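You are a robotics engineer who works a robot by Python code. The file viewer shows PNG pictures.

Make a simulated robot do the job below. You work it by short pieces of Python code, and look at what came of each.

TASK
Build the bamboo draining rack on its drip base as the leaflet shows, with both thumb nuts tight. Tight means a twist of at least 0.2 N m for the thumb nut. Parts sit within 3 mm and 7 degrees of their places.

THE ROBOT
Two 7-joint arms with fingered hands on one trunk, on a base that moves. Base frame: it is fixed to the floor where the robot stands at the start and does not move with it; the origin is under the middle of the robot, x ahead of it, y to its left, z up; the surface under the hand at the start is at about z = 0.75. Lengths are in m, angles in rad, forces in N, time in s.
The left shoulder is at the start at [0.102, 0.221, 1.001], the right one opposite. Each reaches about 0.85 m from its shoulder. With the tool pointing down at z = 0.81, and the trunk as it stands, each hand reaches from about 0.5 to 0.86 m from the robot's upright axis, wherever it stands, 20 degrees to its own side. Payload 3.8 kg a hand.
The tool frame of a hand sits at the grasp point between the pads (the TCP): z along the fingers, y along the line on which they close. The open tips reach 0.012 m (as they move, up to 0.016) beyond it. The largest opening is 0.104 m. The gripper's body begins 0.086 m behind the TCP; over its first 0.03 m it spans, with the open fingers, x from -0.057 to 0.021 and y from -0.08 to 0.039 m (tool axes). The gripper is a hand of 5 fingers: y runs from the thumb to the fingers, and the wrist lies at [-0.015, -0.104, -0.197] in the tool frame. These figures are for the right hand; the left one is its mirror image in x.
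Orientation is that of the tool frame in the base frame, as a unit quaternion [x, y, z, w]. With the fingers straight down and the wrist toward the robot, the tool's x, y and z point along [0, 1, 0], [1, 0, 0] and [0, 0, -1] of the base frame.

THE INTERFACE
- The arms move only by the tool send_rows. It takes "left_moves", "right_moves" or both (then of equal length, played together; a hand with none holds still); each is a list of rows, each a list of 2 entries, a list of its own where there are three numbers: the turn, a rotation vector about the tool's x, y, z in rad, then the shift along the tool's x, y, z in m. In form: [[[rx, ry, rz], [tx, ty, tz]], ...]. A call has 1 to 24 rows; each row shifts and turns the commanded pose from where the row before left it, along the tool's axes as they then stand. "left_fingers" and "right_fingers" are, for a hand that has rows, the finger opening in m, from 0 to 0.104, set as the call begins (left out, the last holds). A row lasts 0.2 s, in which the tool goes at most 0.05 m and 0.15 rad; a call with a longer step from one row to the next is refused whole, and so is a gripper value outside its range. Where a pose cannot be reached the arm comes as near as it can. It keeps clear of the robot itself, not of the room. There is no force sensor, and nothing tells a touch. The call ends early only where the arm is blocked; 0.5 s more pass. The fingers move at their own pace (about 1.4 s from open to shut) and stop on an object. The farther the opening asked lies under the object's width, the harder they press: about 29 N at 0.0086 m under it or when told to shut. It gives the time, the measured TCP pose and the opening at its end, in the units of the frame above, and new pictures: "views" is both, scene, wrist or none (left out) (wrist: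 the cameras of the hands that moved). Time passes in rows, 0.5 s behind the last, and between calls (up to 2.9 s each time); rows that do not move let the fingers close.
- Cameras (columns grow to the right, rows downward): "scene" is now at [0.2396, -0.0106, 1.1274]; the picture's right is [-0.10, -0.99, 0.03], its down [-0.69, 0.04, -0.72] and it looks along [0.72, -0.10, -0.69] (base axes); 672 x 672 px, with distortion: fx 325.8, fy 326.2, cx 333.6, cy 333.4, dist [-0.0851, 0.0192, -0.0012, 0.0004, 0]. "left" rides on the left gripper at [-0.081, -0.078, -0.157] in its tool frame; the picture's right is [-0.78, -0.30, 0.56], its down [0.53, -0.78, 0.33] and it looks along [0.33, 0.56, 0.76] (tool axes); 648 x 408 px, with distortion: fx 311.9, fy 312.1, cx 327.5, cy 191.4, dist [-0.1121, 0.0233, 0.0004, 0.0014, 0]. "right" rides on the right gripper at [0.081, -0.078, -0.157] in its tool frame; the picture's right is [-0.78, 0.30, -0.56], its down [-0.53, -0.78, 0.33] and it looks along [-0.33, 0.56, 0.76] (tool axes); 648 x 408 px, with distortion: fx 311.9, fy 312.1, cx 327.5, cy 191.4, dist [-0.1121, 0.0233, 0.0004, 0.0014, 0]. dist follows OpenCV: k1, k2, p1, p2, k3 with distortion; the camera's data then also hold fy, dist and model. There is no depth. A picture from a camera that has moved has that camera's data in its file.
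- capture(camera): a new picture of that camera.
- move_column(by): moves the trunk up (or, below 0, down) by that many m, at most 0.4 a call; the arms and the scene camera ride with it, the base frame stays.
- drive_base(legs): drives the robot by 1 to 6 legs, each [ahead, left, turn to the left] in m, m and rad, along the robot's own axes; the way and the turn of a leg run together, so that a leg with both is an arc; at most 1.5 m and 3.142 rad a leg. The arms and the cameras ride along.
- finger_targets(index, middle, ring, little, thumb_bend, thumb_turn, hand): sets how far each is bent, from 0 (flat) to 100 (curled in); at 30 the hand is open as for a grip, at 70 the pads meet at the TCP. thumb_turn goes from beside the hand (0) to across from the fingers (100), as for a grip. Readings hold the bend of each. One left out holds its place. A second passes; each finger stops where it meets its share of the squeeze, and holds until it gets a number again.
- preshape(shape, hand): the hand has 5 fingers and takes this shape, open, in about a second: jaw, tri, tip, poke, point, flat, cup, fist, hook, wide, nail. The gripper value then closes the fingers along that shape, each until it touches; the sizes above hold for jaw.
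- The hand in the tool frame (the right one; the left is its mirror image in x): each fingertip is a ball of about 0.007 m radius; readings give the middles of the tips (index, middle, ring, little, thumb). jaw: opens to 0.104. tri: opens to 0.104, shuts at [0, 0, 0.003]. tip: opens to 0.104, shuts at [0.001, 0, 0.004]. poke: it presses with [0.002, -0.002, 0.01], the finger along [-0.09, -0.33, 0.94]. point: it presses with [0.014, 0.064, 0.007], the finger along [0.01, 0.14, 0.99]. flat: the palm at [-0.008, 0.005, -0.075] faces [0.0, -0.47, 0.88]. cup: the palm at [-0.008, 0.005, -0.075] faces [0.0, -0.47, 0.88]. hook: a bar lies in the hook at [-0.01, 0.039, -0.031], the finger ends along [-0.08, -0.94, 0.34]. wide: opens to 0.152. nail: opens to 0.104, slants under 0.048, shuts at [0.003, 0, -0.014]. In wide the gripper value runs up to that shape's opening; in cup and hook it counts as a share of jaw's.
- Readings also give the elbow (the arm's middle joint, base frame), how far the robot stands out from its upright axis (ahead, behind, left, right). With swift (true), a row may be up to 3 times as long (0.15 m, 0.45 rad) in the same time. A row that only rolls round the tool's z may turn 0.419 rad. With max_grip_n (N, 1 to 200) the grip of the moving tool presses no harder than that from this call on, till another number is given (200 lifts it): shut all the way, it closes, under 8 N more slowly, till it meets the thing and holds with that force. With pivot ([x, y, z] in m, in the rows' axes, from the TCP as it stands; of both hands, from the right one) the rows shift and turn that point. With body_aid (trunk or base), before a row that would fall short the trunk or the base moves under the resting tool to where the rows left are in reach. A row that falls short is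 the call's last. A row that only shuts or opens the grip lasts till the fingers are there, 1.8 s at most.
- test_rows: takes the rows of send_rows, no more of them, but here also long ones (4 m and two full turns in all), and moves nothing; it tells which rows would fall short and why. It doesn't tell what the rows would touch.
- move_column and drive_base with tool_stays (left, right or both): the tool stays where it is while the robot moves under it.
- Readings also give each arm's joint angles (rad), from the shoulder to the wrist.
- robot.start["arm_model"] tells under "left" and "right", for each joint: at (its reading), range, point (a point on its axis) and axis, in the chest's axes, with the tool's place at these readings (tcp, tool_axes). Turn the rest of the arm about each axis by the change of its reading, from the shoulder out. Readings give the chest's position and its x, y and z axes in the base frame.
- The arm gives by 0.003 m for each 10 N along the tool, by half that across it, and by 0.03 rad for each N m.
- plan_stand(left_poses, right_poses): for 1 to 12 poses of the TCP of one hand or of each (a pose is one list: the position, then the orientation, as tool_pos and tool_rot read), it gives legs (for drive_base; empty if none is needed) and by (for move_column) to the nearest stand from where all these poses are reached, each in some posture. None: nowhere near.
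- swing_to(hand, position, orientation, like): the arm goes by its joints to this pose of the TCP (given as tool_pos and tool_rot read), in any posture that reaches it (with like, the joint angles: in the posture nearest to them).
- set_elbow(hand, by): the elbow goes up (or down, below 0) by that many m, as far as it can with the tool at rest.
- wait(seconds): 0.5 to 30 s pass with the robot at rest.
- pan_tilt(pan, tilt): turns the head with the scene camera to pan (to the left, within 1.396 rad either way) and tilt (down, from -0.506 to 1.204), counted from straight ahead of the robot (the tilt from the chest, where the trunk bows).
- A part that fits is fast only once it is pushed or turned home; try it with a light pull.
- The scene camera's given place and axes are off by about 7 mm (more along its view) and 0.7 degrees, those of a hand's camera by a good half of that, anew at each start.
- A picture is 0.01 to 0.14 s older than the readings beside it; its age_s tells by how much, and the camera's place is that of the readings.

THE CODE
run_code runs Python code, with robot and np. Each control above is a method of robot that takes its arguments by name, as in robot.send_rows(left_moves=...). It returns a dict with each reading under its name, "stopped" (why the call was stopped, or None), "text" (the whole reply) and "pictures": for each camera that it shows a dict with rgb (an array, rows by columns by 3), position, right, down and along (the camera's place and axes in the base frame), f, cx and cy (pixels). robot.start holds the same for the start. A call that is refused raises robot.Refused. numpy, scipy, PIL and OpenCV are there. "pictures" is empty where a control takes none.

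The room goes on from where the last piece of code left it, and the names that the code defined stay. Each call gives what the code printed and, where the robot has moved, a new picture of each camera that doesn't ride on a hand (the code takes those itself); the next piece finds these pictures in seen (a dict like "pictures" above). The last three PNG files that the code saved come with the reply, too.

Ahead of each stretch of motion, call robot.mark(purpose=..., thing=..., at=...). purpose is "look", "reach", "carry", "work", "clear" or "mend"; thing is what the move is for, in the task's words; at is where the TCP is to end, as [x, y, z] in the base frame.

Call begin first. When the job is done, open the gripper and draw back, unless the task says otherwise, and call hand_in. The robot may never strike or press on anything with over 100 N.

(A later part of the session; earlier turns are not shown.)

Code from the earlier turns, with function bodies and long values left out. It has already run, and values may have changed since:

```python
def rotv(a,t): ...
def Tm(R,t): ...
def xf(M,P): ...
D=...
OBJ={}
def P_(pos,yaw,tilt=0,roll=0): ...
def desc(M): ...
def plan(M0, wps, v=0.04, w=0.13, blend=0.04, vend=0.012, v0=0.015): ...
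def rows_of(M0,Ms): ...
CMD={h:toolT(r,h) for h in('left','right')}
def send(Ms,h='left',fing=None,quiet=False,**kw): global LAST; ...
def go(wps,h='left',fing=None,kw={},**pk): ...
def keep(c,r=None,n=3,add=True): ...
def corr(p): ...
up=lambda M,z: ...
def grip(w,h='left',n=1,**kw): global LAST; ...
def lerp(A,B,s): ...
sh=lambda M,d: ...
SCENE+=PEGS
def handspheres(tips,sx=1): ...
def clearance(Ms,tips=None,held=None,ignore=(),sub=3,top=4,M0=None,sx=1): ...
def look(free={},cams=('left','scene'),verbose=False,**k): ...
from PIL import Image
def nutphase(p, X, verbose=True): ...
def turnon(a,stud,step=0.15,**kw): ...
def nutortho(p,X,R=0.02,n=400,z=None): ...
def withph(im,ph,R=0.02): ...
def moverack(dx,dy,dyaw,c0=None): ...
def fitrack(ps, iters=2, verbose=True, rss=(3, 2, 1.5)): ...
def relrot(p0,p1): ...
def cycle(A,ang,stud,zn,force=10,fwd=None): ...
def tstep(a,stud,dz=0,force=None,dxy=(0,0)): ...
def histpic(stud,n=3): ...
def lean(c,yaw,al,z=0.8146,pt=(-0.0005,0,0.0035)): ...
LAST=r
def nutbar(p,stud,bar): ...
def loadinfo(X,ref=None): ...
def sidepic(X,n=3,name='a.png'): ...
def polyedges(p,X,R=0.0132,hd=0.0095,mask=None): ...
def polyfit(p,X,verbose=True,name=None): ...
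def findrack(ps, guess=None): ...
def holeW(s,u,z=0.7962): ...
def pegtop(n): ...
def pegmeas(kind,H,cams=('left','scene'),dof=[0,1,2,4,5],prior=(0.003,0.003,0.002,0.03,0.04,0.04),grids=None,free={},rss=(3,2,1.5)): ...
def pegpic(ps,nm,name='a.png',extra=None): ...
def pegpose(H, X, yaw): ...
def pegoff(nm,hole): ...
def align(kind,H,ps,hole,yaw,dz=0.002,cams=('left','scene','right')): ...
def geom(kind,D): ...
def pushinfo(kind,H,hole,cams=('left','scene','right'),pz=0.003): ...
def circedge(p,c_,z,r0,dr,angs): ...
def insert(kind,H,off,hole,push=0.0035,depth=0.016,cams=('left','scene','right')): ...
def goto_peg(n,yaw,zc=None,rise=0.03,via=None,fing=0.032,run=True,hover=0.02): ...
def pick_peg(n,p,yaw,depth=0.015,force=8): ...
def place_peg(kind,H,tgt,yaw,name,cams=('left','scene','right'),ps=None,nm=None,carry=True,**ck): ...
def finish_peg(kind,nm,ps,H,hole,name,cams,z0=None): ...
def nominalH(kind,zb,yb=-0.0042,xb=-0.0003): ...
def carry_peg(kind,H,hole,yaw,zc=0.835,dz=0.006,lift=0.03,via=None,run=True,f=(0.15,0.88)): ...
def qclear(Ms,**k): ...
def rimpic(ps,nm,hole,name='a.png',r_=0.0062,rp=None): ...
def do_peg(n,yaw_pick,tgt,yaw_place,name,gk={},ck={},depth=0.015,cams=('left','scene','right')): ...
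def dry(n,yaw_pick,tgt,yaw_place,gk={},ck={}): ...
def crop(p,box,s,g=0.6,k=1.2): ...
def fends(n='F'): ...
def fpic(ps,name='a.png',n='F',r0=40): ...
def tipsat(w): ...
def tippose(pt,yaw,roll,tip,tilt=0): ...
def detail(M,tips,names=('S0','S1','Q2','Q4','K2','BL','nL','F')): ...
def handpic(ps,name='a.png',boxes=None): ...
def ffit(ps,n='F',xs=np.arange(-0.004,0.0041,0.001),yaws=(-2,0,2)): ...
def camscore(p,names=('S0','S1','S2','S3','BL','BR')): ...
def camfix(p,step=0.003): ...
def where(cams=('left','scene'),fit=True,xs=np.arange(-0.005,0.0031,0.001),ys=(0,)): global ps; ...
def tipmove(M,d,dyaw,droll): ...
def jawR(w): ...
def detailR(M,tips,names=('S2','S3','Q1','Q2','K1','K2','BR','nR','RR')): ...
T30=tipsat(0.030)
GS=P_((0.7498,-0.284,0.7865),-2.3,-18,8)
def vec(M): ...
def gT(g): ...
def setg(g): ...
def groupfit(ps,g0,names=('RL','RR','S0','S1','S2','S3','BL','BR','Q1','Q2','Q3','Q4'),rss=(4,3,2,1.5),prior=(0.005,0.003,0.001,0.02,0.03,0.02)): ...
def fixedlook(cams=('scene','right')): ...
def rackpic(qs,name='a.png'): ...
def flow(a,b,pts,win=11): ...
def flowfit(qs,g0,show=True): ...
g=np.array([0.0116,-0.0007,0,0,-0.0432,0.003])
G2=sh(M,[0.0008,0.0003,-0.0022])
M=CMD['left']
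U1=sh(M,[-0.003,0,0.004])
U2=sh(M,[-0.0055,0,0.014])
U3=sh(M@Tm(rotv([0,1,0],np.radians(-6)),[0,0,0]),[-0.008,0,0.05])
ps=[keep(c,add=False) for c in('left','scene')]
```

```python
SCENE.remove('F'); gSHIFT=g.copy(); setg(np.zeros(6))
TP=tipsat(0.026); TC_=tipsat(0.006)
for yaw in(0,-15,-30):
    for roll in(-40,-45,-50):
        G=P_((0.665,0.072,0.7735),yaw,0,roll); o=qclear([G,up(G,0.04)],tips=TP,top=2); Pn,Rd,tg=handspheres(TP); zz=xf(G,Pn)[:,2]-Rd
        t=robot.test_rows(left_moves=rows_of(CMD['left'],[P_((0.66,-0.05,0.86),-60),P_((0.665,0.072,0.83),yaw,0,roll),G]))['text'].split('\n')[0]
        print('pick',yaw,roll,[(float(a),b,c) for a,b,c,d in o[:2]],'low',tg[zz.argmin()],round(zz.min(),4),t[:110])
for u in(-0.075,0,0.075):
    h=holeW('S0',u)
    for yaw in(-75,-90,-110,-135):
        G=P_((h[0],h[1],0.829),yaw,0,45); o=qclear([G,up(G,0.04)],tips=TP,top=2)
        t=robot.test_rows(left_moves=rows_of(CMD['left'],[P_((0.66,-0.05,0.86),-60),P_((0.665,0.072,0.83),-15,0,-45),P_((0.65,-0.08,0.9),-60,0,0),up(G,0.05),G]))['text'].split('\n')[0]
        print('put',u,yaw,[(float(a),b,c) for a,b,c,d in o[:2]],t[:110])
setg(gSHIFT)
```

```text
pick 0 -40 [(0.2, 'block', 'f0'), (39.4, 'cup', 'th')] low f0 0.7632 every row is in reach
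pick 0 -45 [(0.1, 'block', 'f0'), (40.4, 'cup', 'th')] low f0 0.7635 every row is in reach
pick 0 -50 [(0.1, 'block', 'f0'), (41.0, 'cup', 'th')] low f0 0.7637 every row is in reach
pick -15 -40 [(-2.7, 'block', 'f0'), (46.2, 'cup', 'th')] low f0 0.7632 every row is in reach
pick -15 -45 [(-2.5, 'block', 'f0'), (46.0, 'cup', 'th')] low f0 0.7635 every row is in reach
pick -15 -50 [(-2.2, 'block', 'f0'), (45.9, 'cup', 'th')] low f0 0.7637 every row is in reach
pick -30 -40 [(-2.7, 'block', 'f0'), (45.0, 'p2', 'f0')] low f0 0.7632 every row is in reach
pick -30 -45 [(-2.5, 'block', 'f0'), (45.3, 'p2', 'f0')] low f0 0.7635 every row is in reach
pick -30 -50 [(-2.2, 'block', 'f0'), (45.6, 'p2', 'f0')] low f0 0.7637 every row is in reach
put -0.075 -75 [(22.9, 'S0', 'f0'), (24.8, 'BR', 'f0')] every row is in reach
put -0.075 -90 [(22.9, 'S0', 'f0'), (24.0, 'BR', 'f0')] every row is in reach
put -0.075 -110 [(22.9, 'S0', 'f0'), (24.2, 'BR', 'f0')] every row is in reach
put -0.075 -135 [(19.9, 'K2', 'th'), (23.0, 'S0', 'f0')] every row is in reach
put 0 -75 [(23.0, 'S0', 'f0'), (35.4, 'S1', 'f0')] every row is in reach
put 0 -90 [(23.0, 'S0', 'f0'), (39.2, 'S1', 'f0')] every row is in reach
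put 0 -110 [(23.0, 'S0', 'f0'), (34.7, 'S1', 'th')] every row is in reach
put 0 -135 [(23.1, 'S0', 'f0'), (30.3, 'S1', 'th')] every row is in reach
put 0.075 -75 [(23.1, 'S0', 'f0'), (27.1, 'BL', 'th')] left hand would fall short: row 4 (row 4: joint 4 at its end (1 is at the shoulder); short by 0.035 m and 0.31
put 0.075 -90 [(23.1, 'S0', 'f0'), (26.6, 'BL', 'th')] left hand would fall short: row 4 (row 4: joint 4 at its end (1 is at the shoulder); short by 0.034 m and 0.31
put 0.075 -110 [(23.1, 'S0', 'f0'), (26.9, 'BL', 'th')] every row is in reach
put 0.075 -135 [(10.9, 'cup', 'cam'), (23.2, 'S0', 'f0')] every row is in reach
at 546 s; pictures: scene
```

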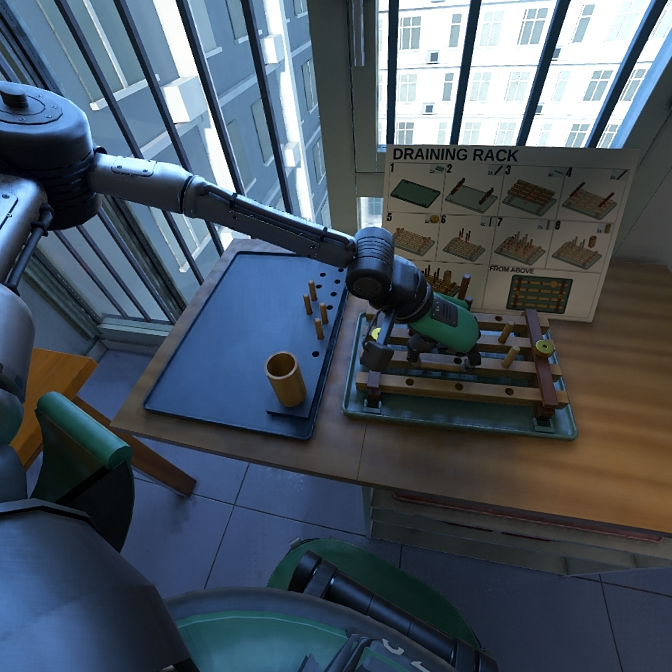

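```python
M=CMD['left']; LY=P_((0.661,0.0555,0.7772),-90.9,0,2)
Ms=plan(M,[sh(M,[0,0.01,0.025]),P_((0.648,-0.08,0.862),-91,0,5),P_((0.661,0.04,0.83),-91,0,2),up(LY,0.02),LY],v=0.035,blend=0.015,vend=0.003,v0=0.006)
clearance(Ms,top=5); print(len(Ms))
robot.mark(purpose='mend',thing='short peg',at=[float(v) for v in LY[:3,3]])
send(Ms); print(LAST['left_fingertips'])
ps=look({},cams=('left','scene'))
Image.fromarray(np.hstack([crop(ps[0],(250,150,430,350),4),crop(ps[1],(250,290,350,390),8)])).save('a.png')
```

```text
clearance mm [(-0.0, 'block', 'f0', 1.0), (17.7, 'Q4', 'f3', 0.19), (19.4, 'p2', 'f3', 1.0), (23.4, 'S1', 'th', 0.0), (24.3, 'S0', 'f0', 0.0)]
13
["left joints allow a turn about the tool's z of: [2.618, -0.524]"]
t 549.4 stopped None | p [0.6612 0.0547 0.7777] yaw -91.03 pitch -0.10 roll 2.06 | dev mm [ 0.2 -0.8  0.5] rot mrad [-1.7 -1.1 -2.3] | w 0.0567 elbow [0.4302, 0.3371, 1.1132] q [1.847, 1.503, -2.121, 1.911, 2.084, -0.787, -1.257]
[[-0.0001, 0.0358, 0.0041], [0.0093, -0.0028, -0.0597], [0.0252, -0.0048, -0.0656], [0.0365, -0.0053, -0.0698], [0.0, -0.0363, 0.0034]]
  tool true p [0.6605 0.0541 0.7773] yaw -91.32 pitch -0.17 roll 1.84
at 549 s; pictures: scene, a.png
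```

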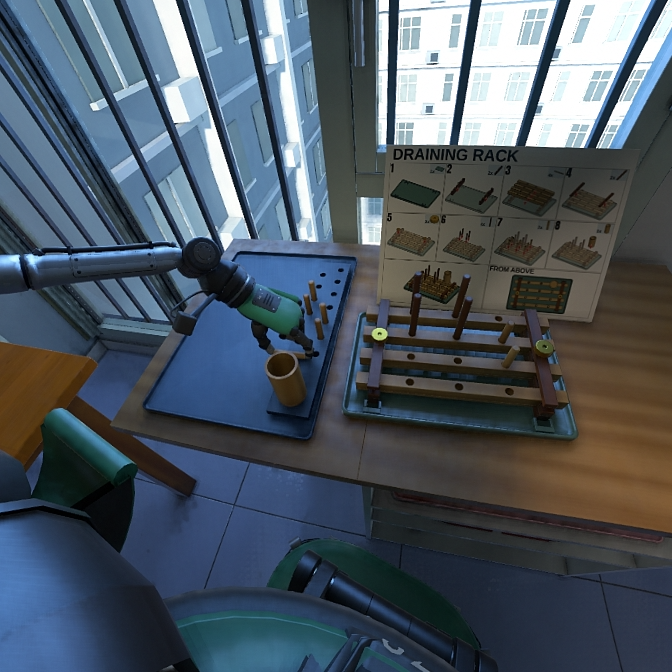

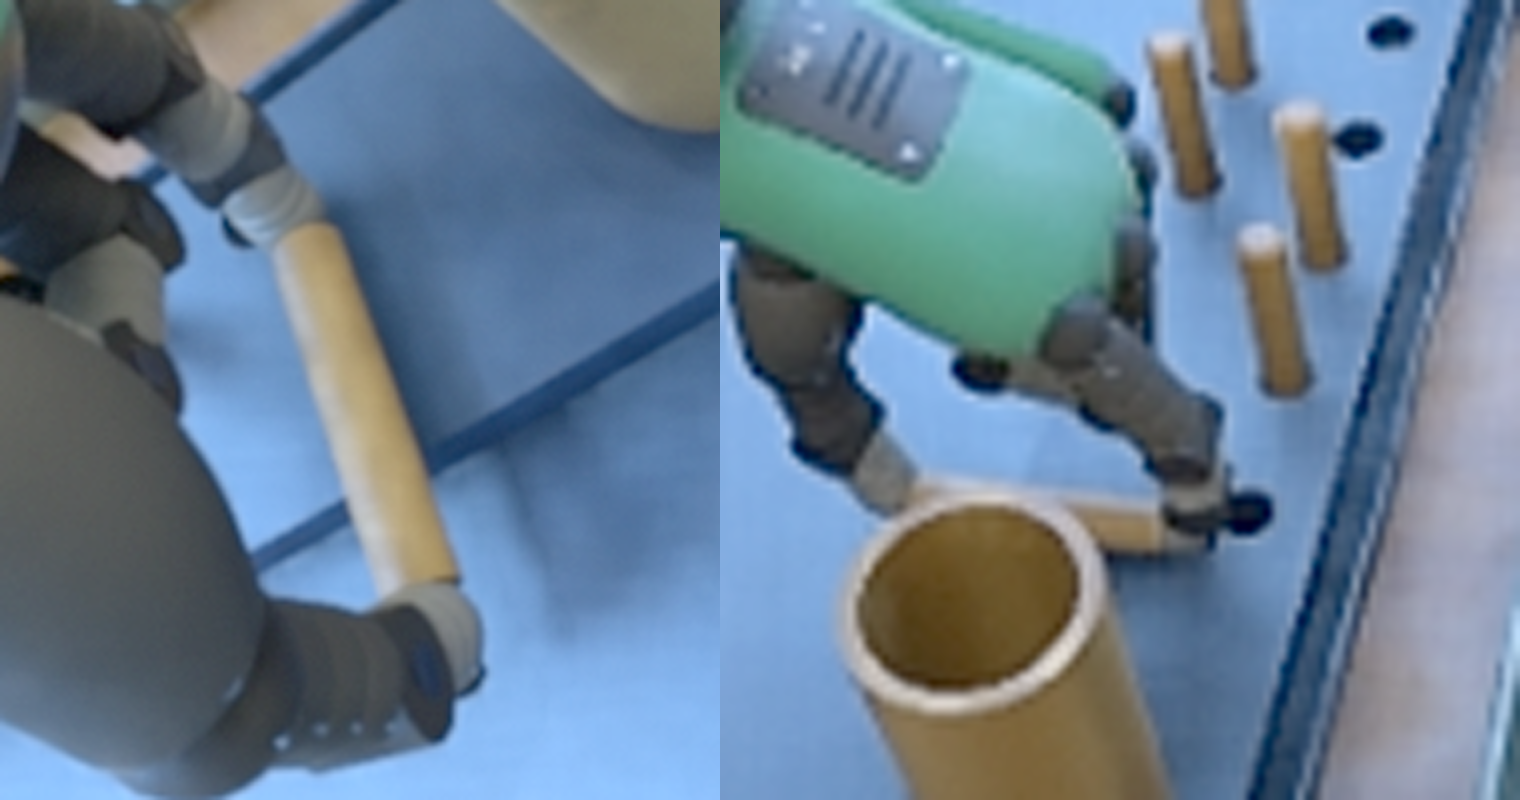

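```python
send([up(CMD['left'],-0.001)],quiet=True)
grip(0.072)
D['nobot']=0
OBJ['F']=['PS',np.array([0.6595,0.0235,0.7716,np.radians(-2),0,-np.pi/2])]; SCENE.append('F')
ps=look({'F':[0,1,2,3]},cams=('left','scene'),objprior=[0.002,0.002,0.002,0.04,0.02,0.02]); print(np.round(fends(),4)); fpic(ps,'a.png')
```

```text
["left joints allow a turn about the tool's z of: [2.618, -0.524]"]
t 551.2 stopped None | p [0.6612 0.0548 0.7767] yaw -90.92 pitch -0.33 roll 2.07 | dev mm [ 0.2 -0.7  0.5] rot mrad [-5.7 -1.  -0.4] | w 0.075 elbow [0.4289, 0.336, 1.1128] q [1.841, 1.503, -2.121, 1.909, 2.091, -0.782, -1.265]
[[0.0009, 0.0466, 0.0044], [0.0091, -0.0043, -0.0483], [0.0249, -0.0069, -0.0573], [0.0362, -0.0081, -0.0626], [-0.0001, -0.0435, 0.0024]]
  tool true p [0.6604 0.054  0.7759] yaw -91.28 pitch -0.43 roll 1.83
   F [0.6609 0.0236 0.7714] [ -0.86   0.   -90.  ] support [(0.69, 108), (0.88, 50)]
[[0.6609 0.0236 0.7714]
 [0.6618 0.0851 0.7714]]
at 551 s; pictures: scene, a.png
```

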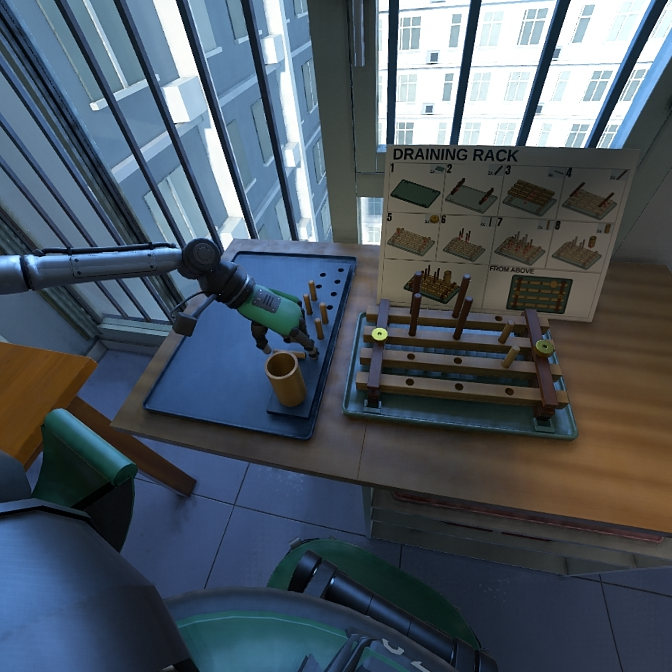

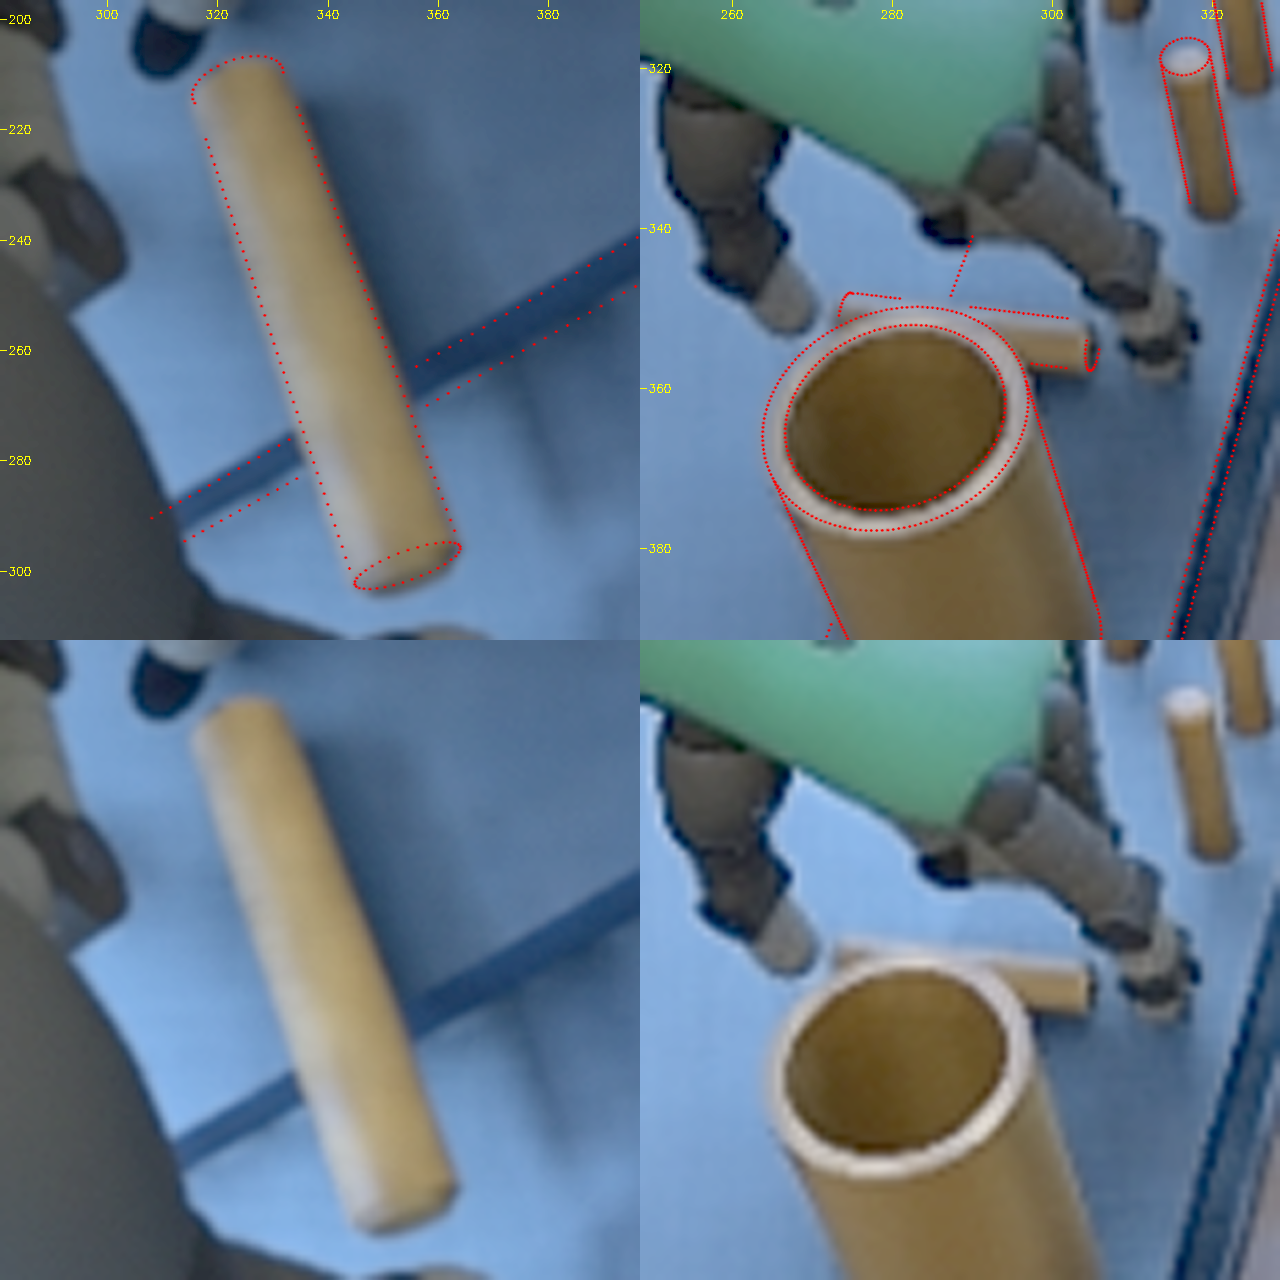

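```python
setg(gSHIFT); GS2=gT(gSHIFT)@GS; print(desc(GS2))
M=CMD['left']
wps=[up(M,0.035),P_((0.675,-0.03,0.90),-65,-4,3),P_((0.715,-0.16,0.94),-35,-10,6),sh(GS2,[-0.003,0.002,0.125]),up(GS2,0.07),sh(up(GS2,0.028),[0,0.001,0])]
Ms=plan(M,wps,v=0.04,w=0.14,blend=0.018,vend=0.006,v0=0.008); print(len(Ms))
clearance(Ms[:3],M0=M,top=3); clearance(Ms[3:],tips=tipsat(0.05),top=3); clearance(Ms[3:],tips=T30,top=4); print(robot.test_rows(left_moves=rows_of(M,Ms[:22]+[GS2]))['text'].split('\n')[0])
robot.mark(purpose='mend',thing='draining rack',at=[float(v) for v in GS2[:3,3]])
send(Ms[:3],quiet=True); send(Ms[3:],fing=0.032)
qs=fixedlook(); g=flowfit(qs,gSHIFT); setg(gSHIFT)
where(cams=('left','scene'),fit=False); rackpic(qs)
```

```text
p [ 0.7602 -0.2841  0.7939] yaw -2.09 pitch 15.53 roll 8.13
18
  clearance mm [(-1.3, 'block', 'f0', 0.0), (7.3, 'F', 'th', 0.0), (19.2, 'p2', 'f3', 0.0)]
  clearance mm [(12.1, 'Q1', 'f3', 1.0), (15.5, 'K1', 'th', 1.0), (16.0, 'S3', 'f0', 1.0)]
  clearance mm [(8.1, 'S3', 'f0', 1.0), (12.1, 'Q1', 'f3', 1.0), (18.8, 'K1', 'th', 1.0), (21.5, 'S2', 'th', 1.0)]
every row is in reach
["left joints allow a turn about the tool's z of: [2.793, -2.967]"]
["left joints allow a turn about the tool's z of: [1.571, -0.698]"]
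t 555.7 stopped None | p [ 0.7627 -0.283   0.8216] yaw -2.05 pitch 15.61 roll 7.74 | dev mm [ 2.5  0.1 -0.3] rot mrad [-6.5  1.7  2.5] | w 0.0327 elbow [0.586, -0.0025, 1.1334] q [1.826, 0.12, -1.972, 1.122, 1.41, -1.253, 1.276]
  base flow scene [[-0.2, -0.5], [0.4, -0.2], [0.2, -0.5]]
  base flow right [[0.3, -0.3]]
  rail ends moved mm {'FL': [10.7, -0.6, 0.2], 'FR': [12.1, -0.5, 0.2], 'BL': [10.5, 0.4, 9.5], 'BR': [11.8, 0.5, 9.5]} mad 0.10
  score 0.41 [ 1.6  1.  -1.6  1.3  1.5  1.2]
  -> 0.81 [ 3.3  2.1 -0.7  0.7  1.9  1.2]
  tool p [ 0.7602 -0.284   0.8207] yaw -2.20 pitch 15.41 roll 7.66 tips [-0.0016, 0.0223, 0.0039] [0.0, -0.0237, 0.0038] world index [ 0.7806 -0.2859  0.8109] thumb [ 0.7364 -0.2826  0.8234]
at 556 s; pictures: scene, b.png, a.png
```

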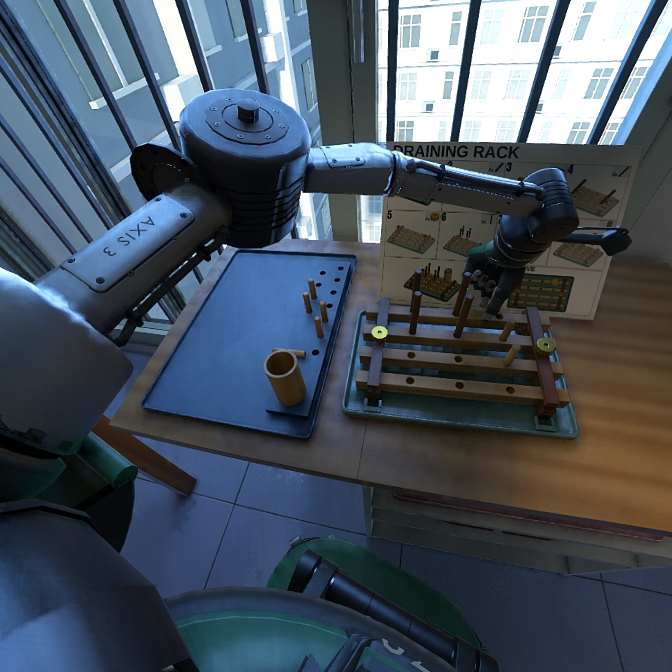

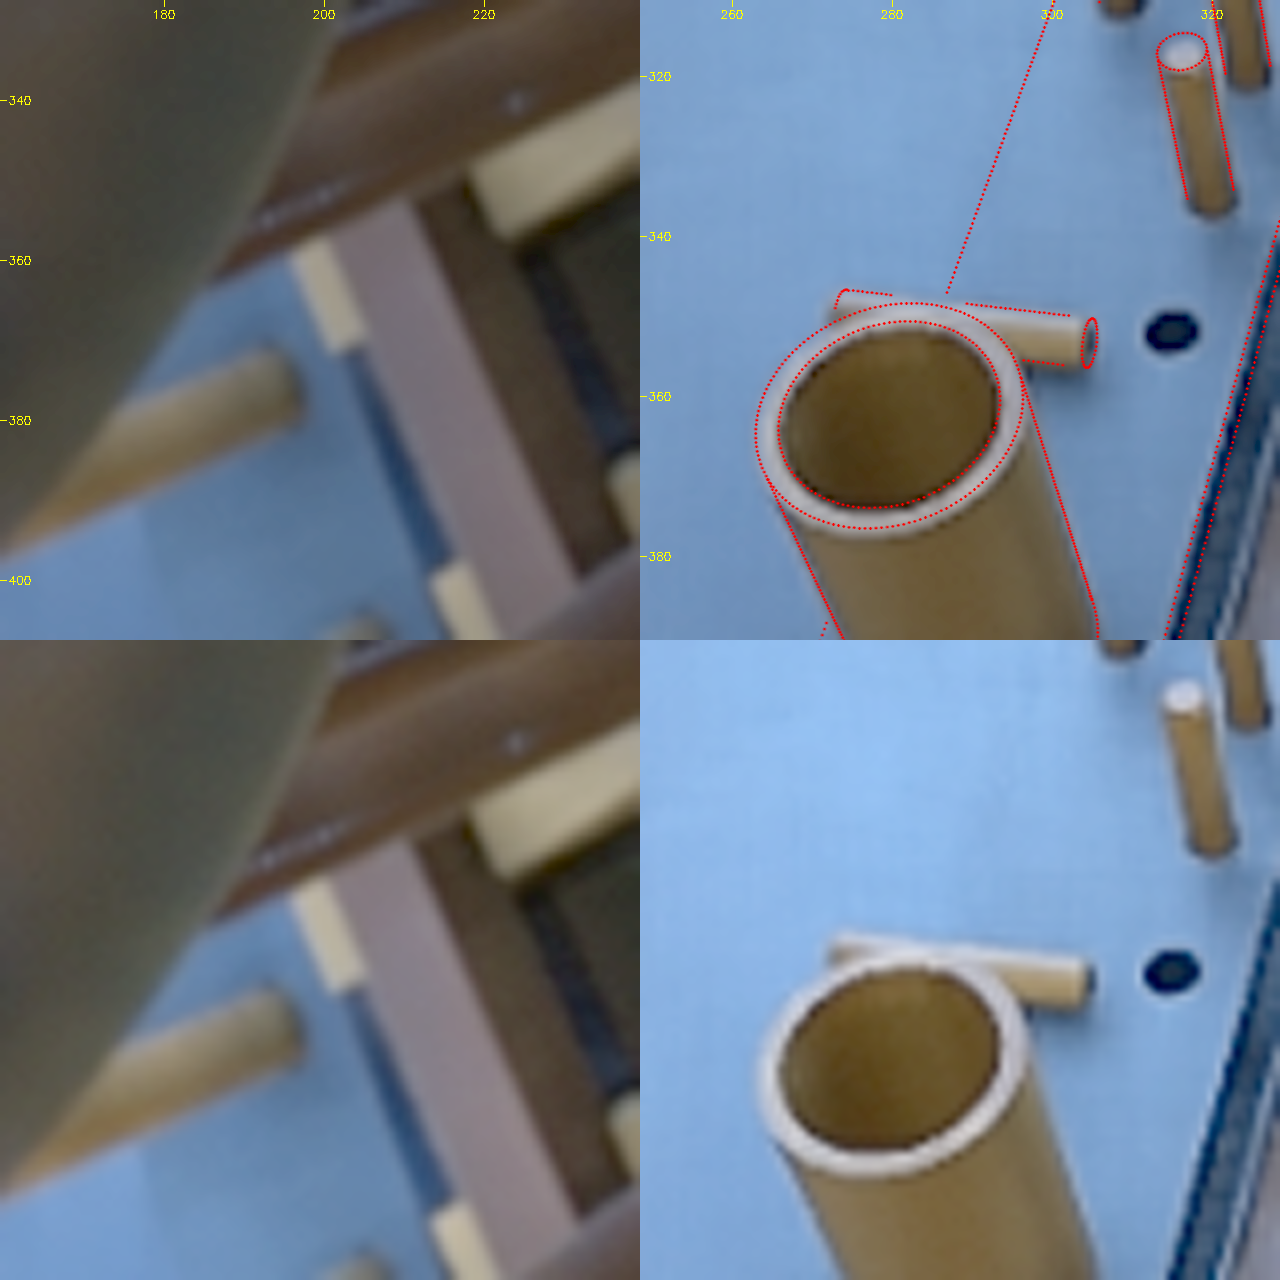

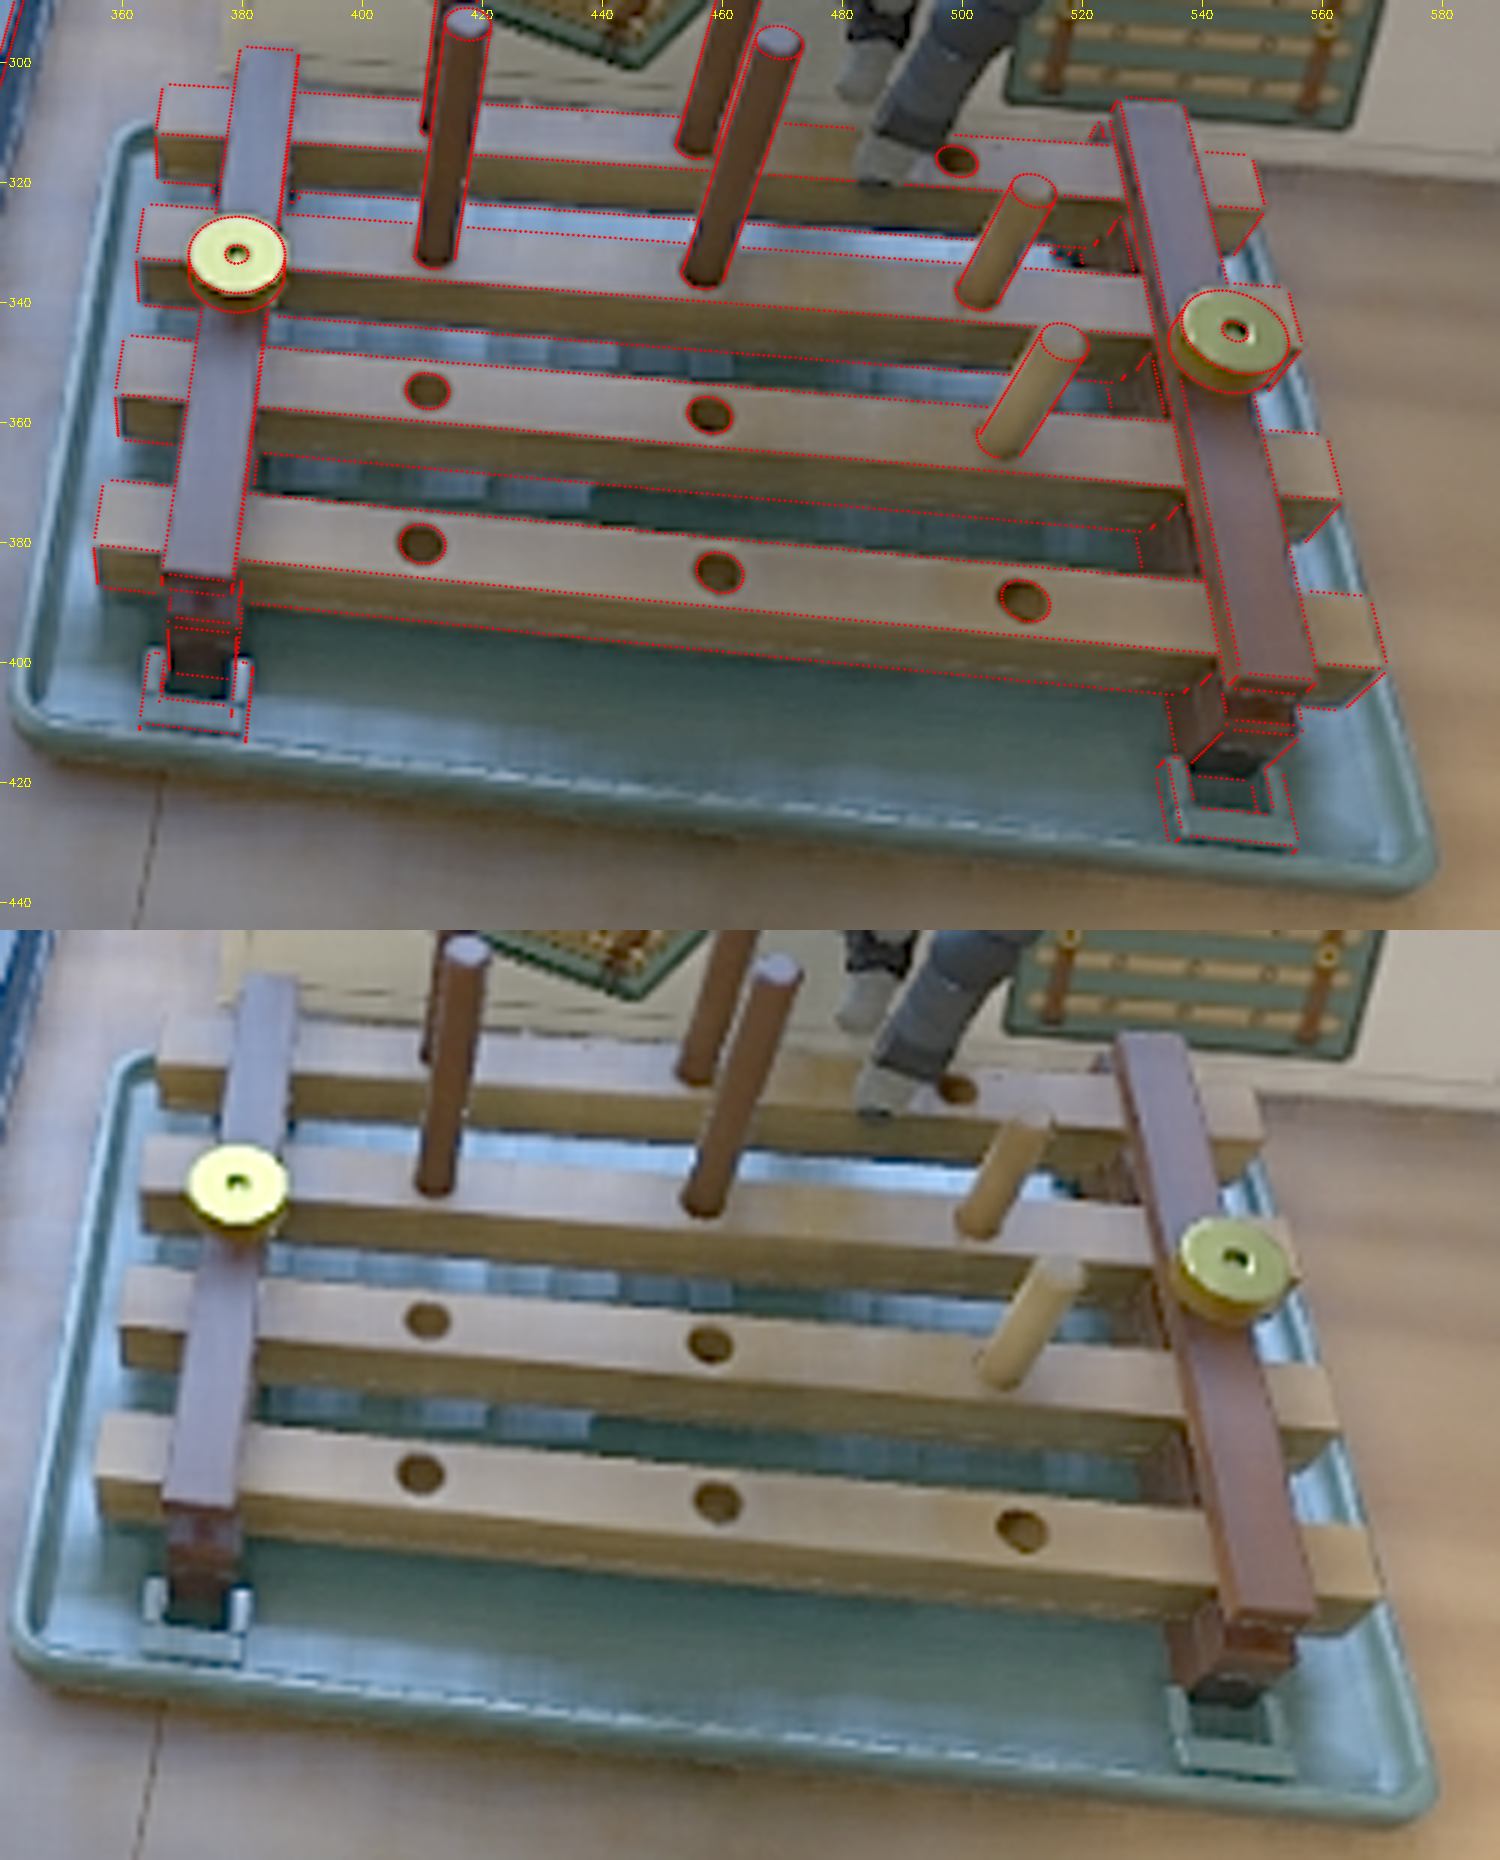

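```python
C=corr(ps[0]); go(C(sh(GS2,[0.0005,0,0.0003])),v=0.012,vend=0.003,v0=0.006,kw=dict(quiet=True))
grip(0.0,max_grip_n=15)
M=CMD['left']; L1=sh(M,[0,0,0.0022]); L2=sh(L1,[-0.008,0,0])
send([L1]+[lerp(L1,L2,s) for s in(0.15,0.35,0.6,0.85,1.0)]); print(LAST['left_fingertips'])
qs=fixedlook(); g=flowfit(qs,g+[-0.007,0,0,0,0,0]); rackpic(qs)
```

```text
["left joints allow a turn about the tool's z of: [1.571, -0.698]"]
t 558.2 stopped None | p [ 0.7619 -0.2845  0.7956] yaw -1.83 pitch 15.45 roll 8.26 | dev mm [ 1.1 -1.4  0.2] rot mrad [-5.8 -3.3  4.2] | w 0.0163 elbow [0.5782, -0.0094, 1.1169] q [1.775, 0.096, -1.984, 1.079, 1.381, -1.229, 1.278]
[[-0.0008, 0.014, 0.0044], [0.0089, -0.0044, -0.0523], [0.0257, -0.0067, -0.0589], [0.0364, -0.0083, -0.0659], [-0.0005, -0.0173, 0.0029]]
["left joints allow a turn about the tool's z of: [1.571, -0.698]"]
t 559.9 stopped None | p [ 0.7534 -0.2844  0.7965] yaw -1.85 pitch 15.36 roll 8.18 | dev mm [ 0.6 -1.3 -1.1] rot mrad [-7.2 -4.6  4.3] | w 0.0156 elbow [0.5861, -0.0049, 1.1194] q [1.784, 0.108, -1.983, 1.124, 1.372, -1.237, 1.309]
[[0.0002, 0.0132, 0.0043], [0.0085, -0.0032, -0.0576], [0.0245, -0.0039, -0.0658], [0.0365, -0.0061, -0.0716], [-0.0005, -0.0173, 0.0029]]
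  base flow scene [[-0.1, -0.2], [0.4, -0.2], [-0.0, -0.5]]
  base flow right [[-0.1, 0.1]]
  rail ends moved mm {'FL': [5.1, 0.2, 0.8], 'FR': [3.4, 0.1, 0.4], 'BL': [4.9, -1.1, 9.9], 'BR': [3.2, -1.2, 9.4]} mad 0.09
at 560 s; pictures: scene, a.png
```

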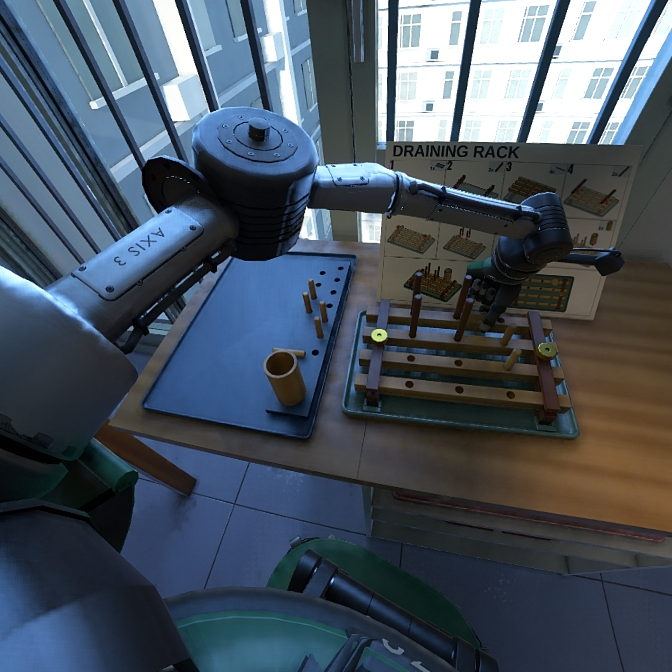

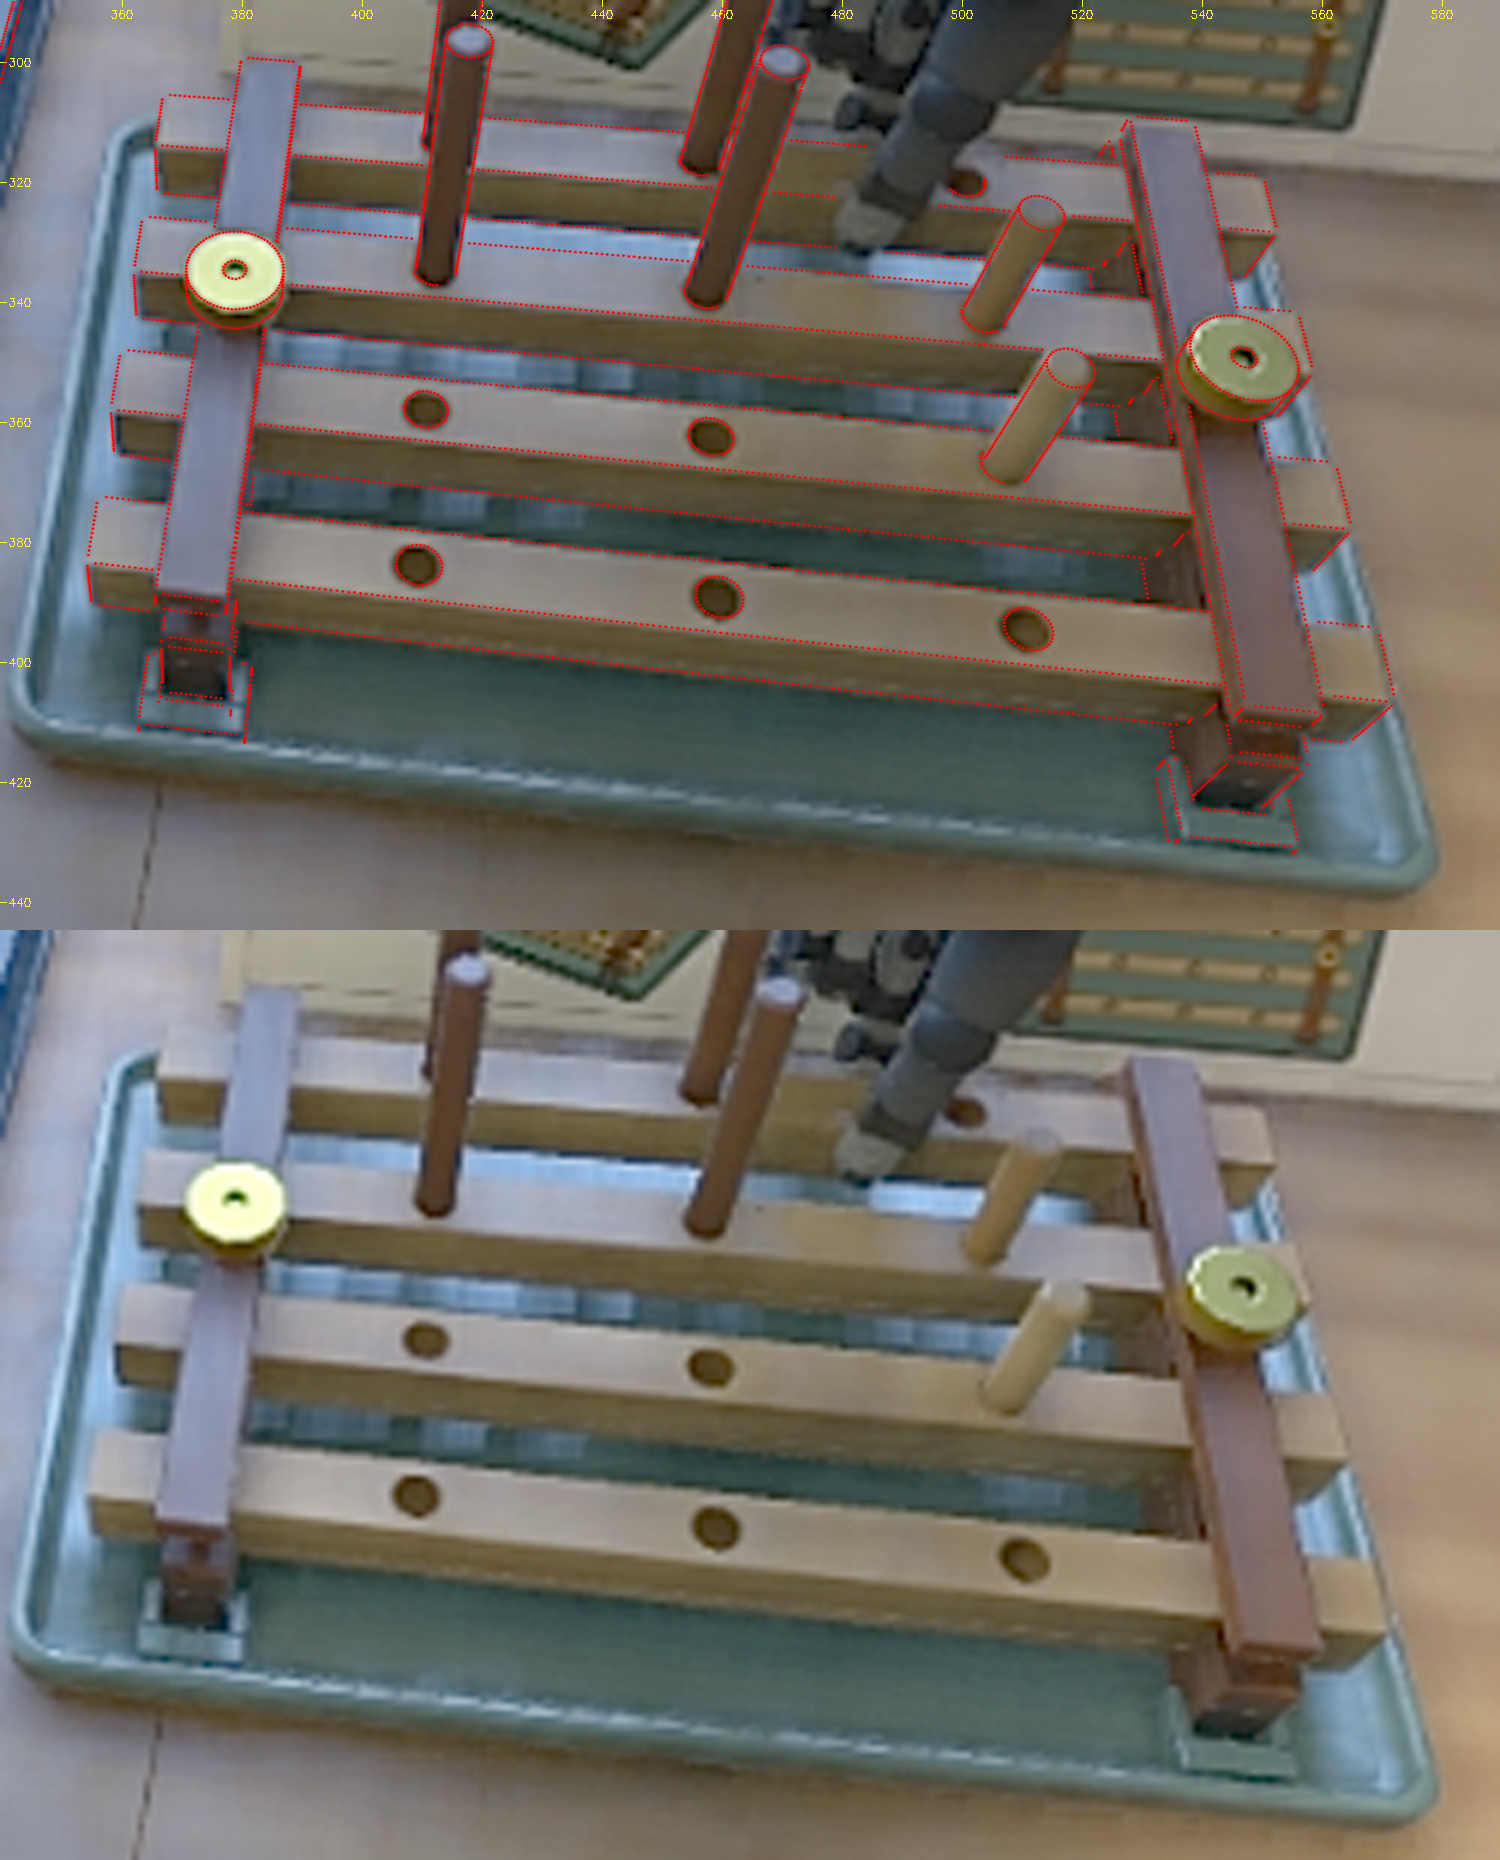

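```python
M=CMD['left']; L3=sh(M,[-0.0050,0.0018,0])
send([lerp(M,L3,s) for s in(0.25,0.55,0.85,1.0)]); print(LAST['left_fingertips'])
qs=fixedlook(); g=flowfit(qs,g+[-0.004,0,0,0,0,0.005])
```

```text
["left joints allow a turn about the tool's z of: [1.571, -0.698]"]
t 560.9 stopped None | p [ 0.7502 -0.2825  0.7963] yaw -1.85 pitch 15.36 roll 8.18 | dev mm [ 2.4 -1.2 -1.3] rot mrad [-7.2 -4.6  4.3] | w 0.0157 elbow [0.5854, -0.0023, 1.1232] q [1.789, 0.12, -1.984, 1.155, 1.365, -1.239, 1.33]
[[0.0002, 0.0132, 0.0043], [0.0085, -0.0032, -0.0576], [0.0245, -0.0039, -0.0658], [0.0371, -0.005, -0.0712], [-0.0005, -0.0173, 0.0029]]
  base flow scene [[-0.2, -0.2], [0.4, -0.2], [-0.4, -0.6]]
  base flow right [[-0.2, 0.1]]
  rail ends moved mm {'FL': [-0.2, -0.1, -0.3], 'FR': [-0.4, -0.1, 1.3], 'BL': [-0.4, -0.2, 7.6], 'BR': [-0.5, -0.2, 9.2]} mad 0.13
at 561 s; pictures: scene
```

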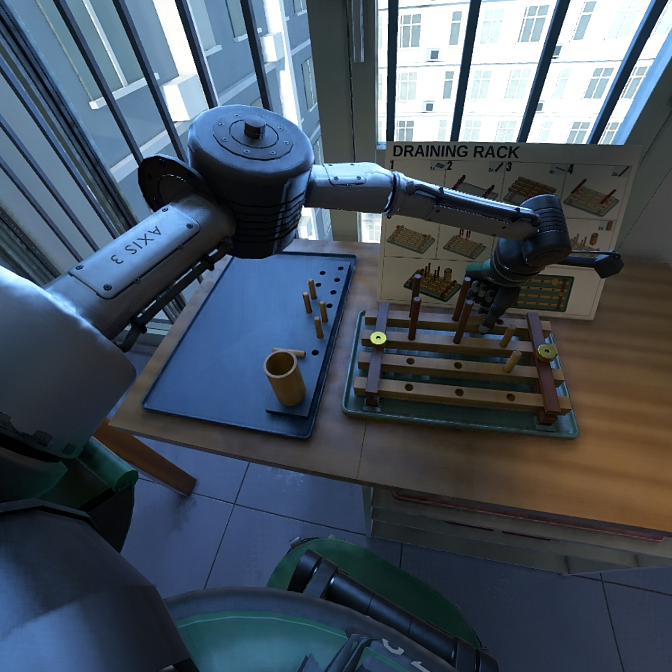

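```python
M=CMD['left']; pc=M[:3,3]+[-0.002,0,-0.003]; R=rotv([0,1,0],np.radians(2.2))
L4=Tm(R@M[:3,:3],pc+R@(M[:3,3]-pc)+[0.0014,0,-0.0108])
send([lerp(M,L4,s) for s in(0.15,0.35,0.55,0.75,0.9,1.0)]); print(LAST['left_fingertips'])
qs=fixedlook(); g=flowfit(qs,np.zeros(6)); rackpic(qs)
```

```text
["left joints allow a turn about the tool's z of: [1.571, -0.698]"]
t 562.5 stopped None | p [ 0.7507 -0.2824  0.7875] yaw -1.81 pitch 17.50 roll 8.50 | dev mm [ 1.4 -1.1  0.8] rot mrad [-0.5 -5.9  3.4] | w 0.0156 elbow [0.5849, -0.0091, 1.1175] q [1.768, 0.094, -1.995, 1.086, 1.41, -1.229, 1.276]
[[0.0002, 0.0132, 0.0043], [0.0085, -0.0032, -0.0576], [0.0245, -0.0039, -0.0658], [0.0371, -0.005, -0.0712], [-0.0001, -0.0179, 0.003]]
  base flow scene [[-0.1, -0.2], [-0.2, -0.1], [-0.2, 0.1]]
  base flow right [[-0.2, -0.2]]
  rail ends moved mm {'FL': [-1.0, -0.0, -0.1], 'FR': [-0.5, -0.0, 0.1], 'BL': [-1.0, 0.4, 0.1], 'BR': [-0.5, 0.4, 0.4]} mad 0.07
at 562 s; pictures: scene, a.png
```

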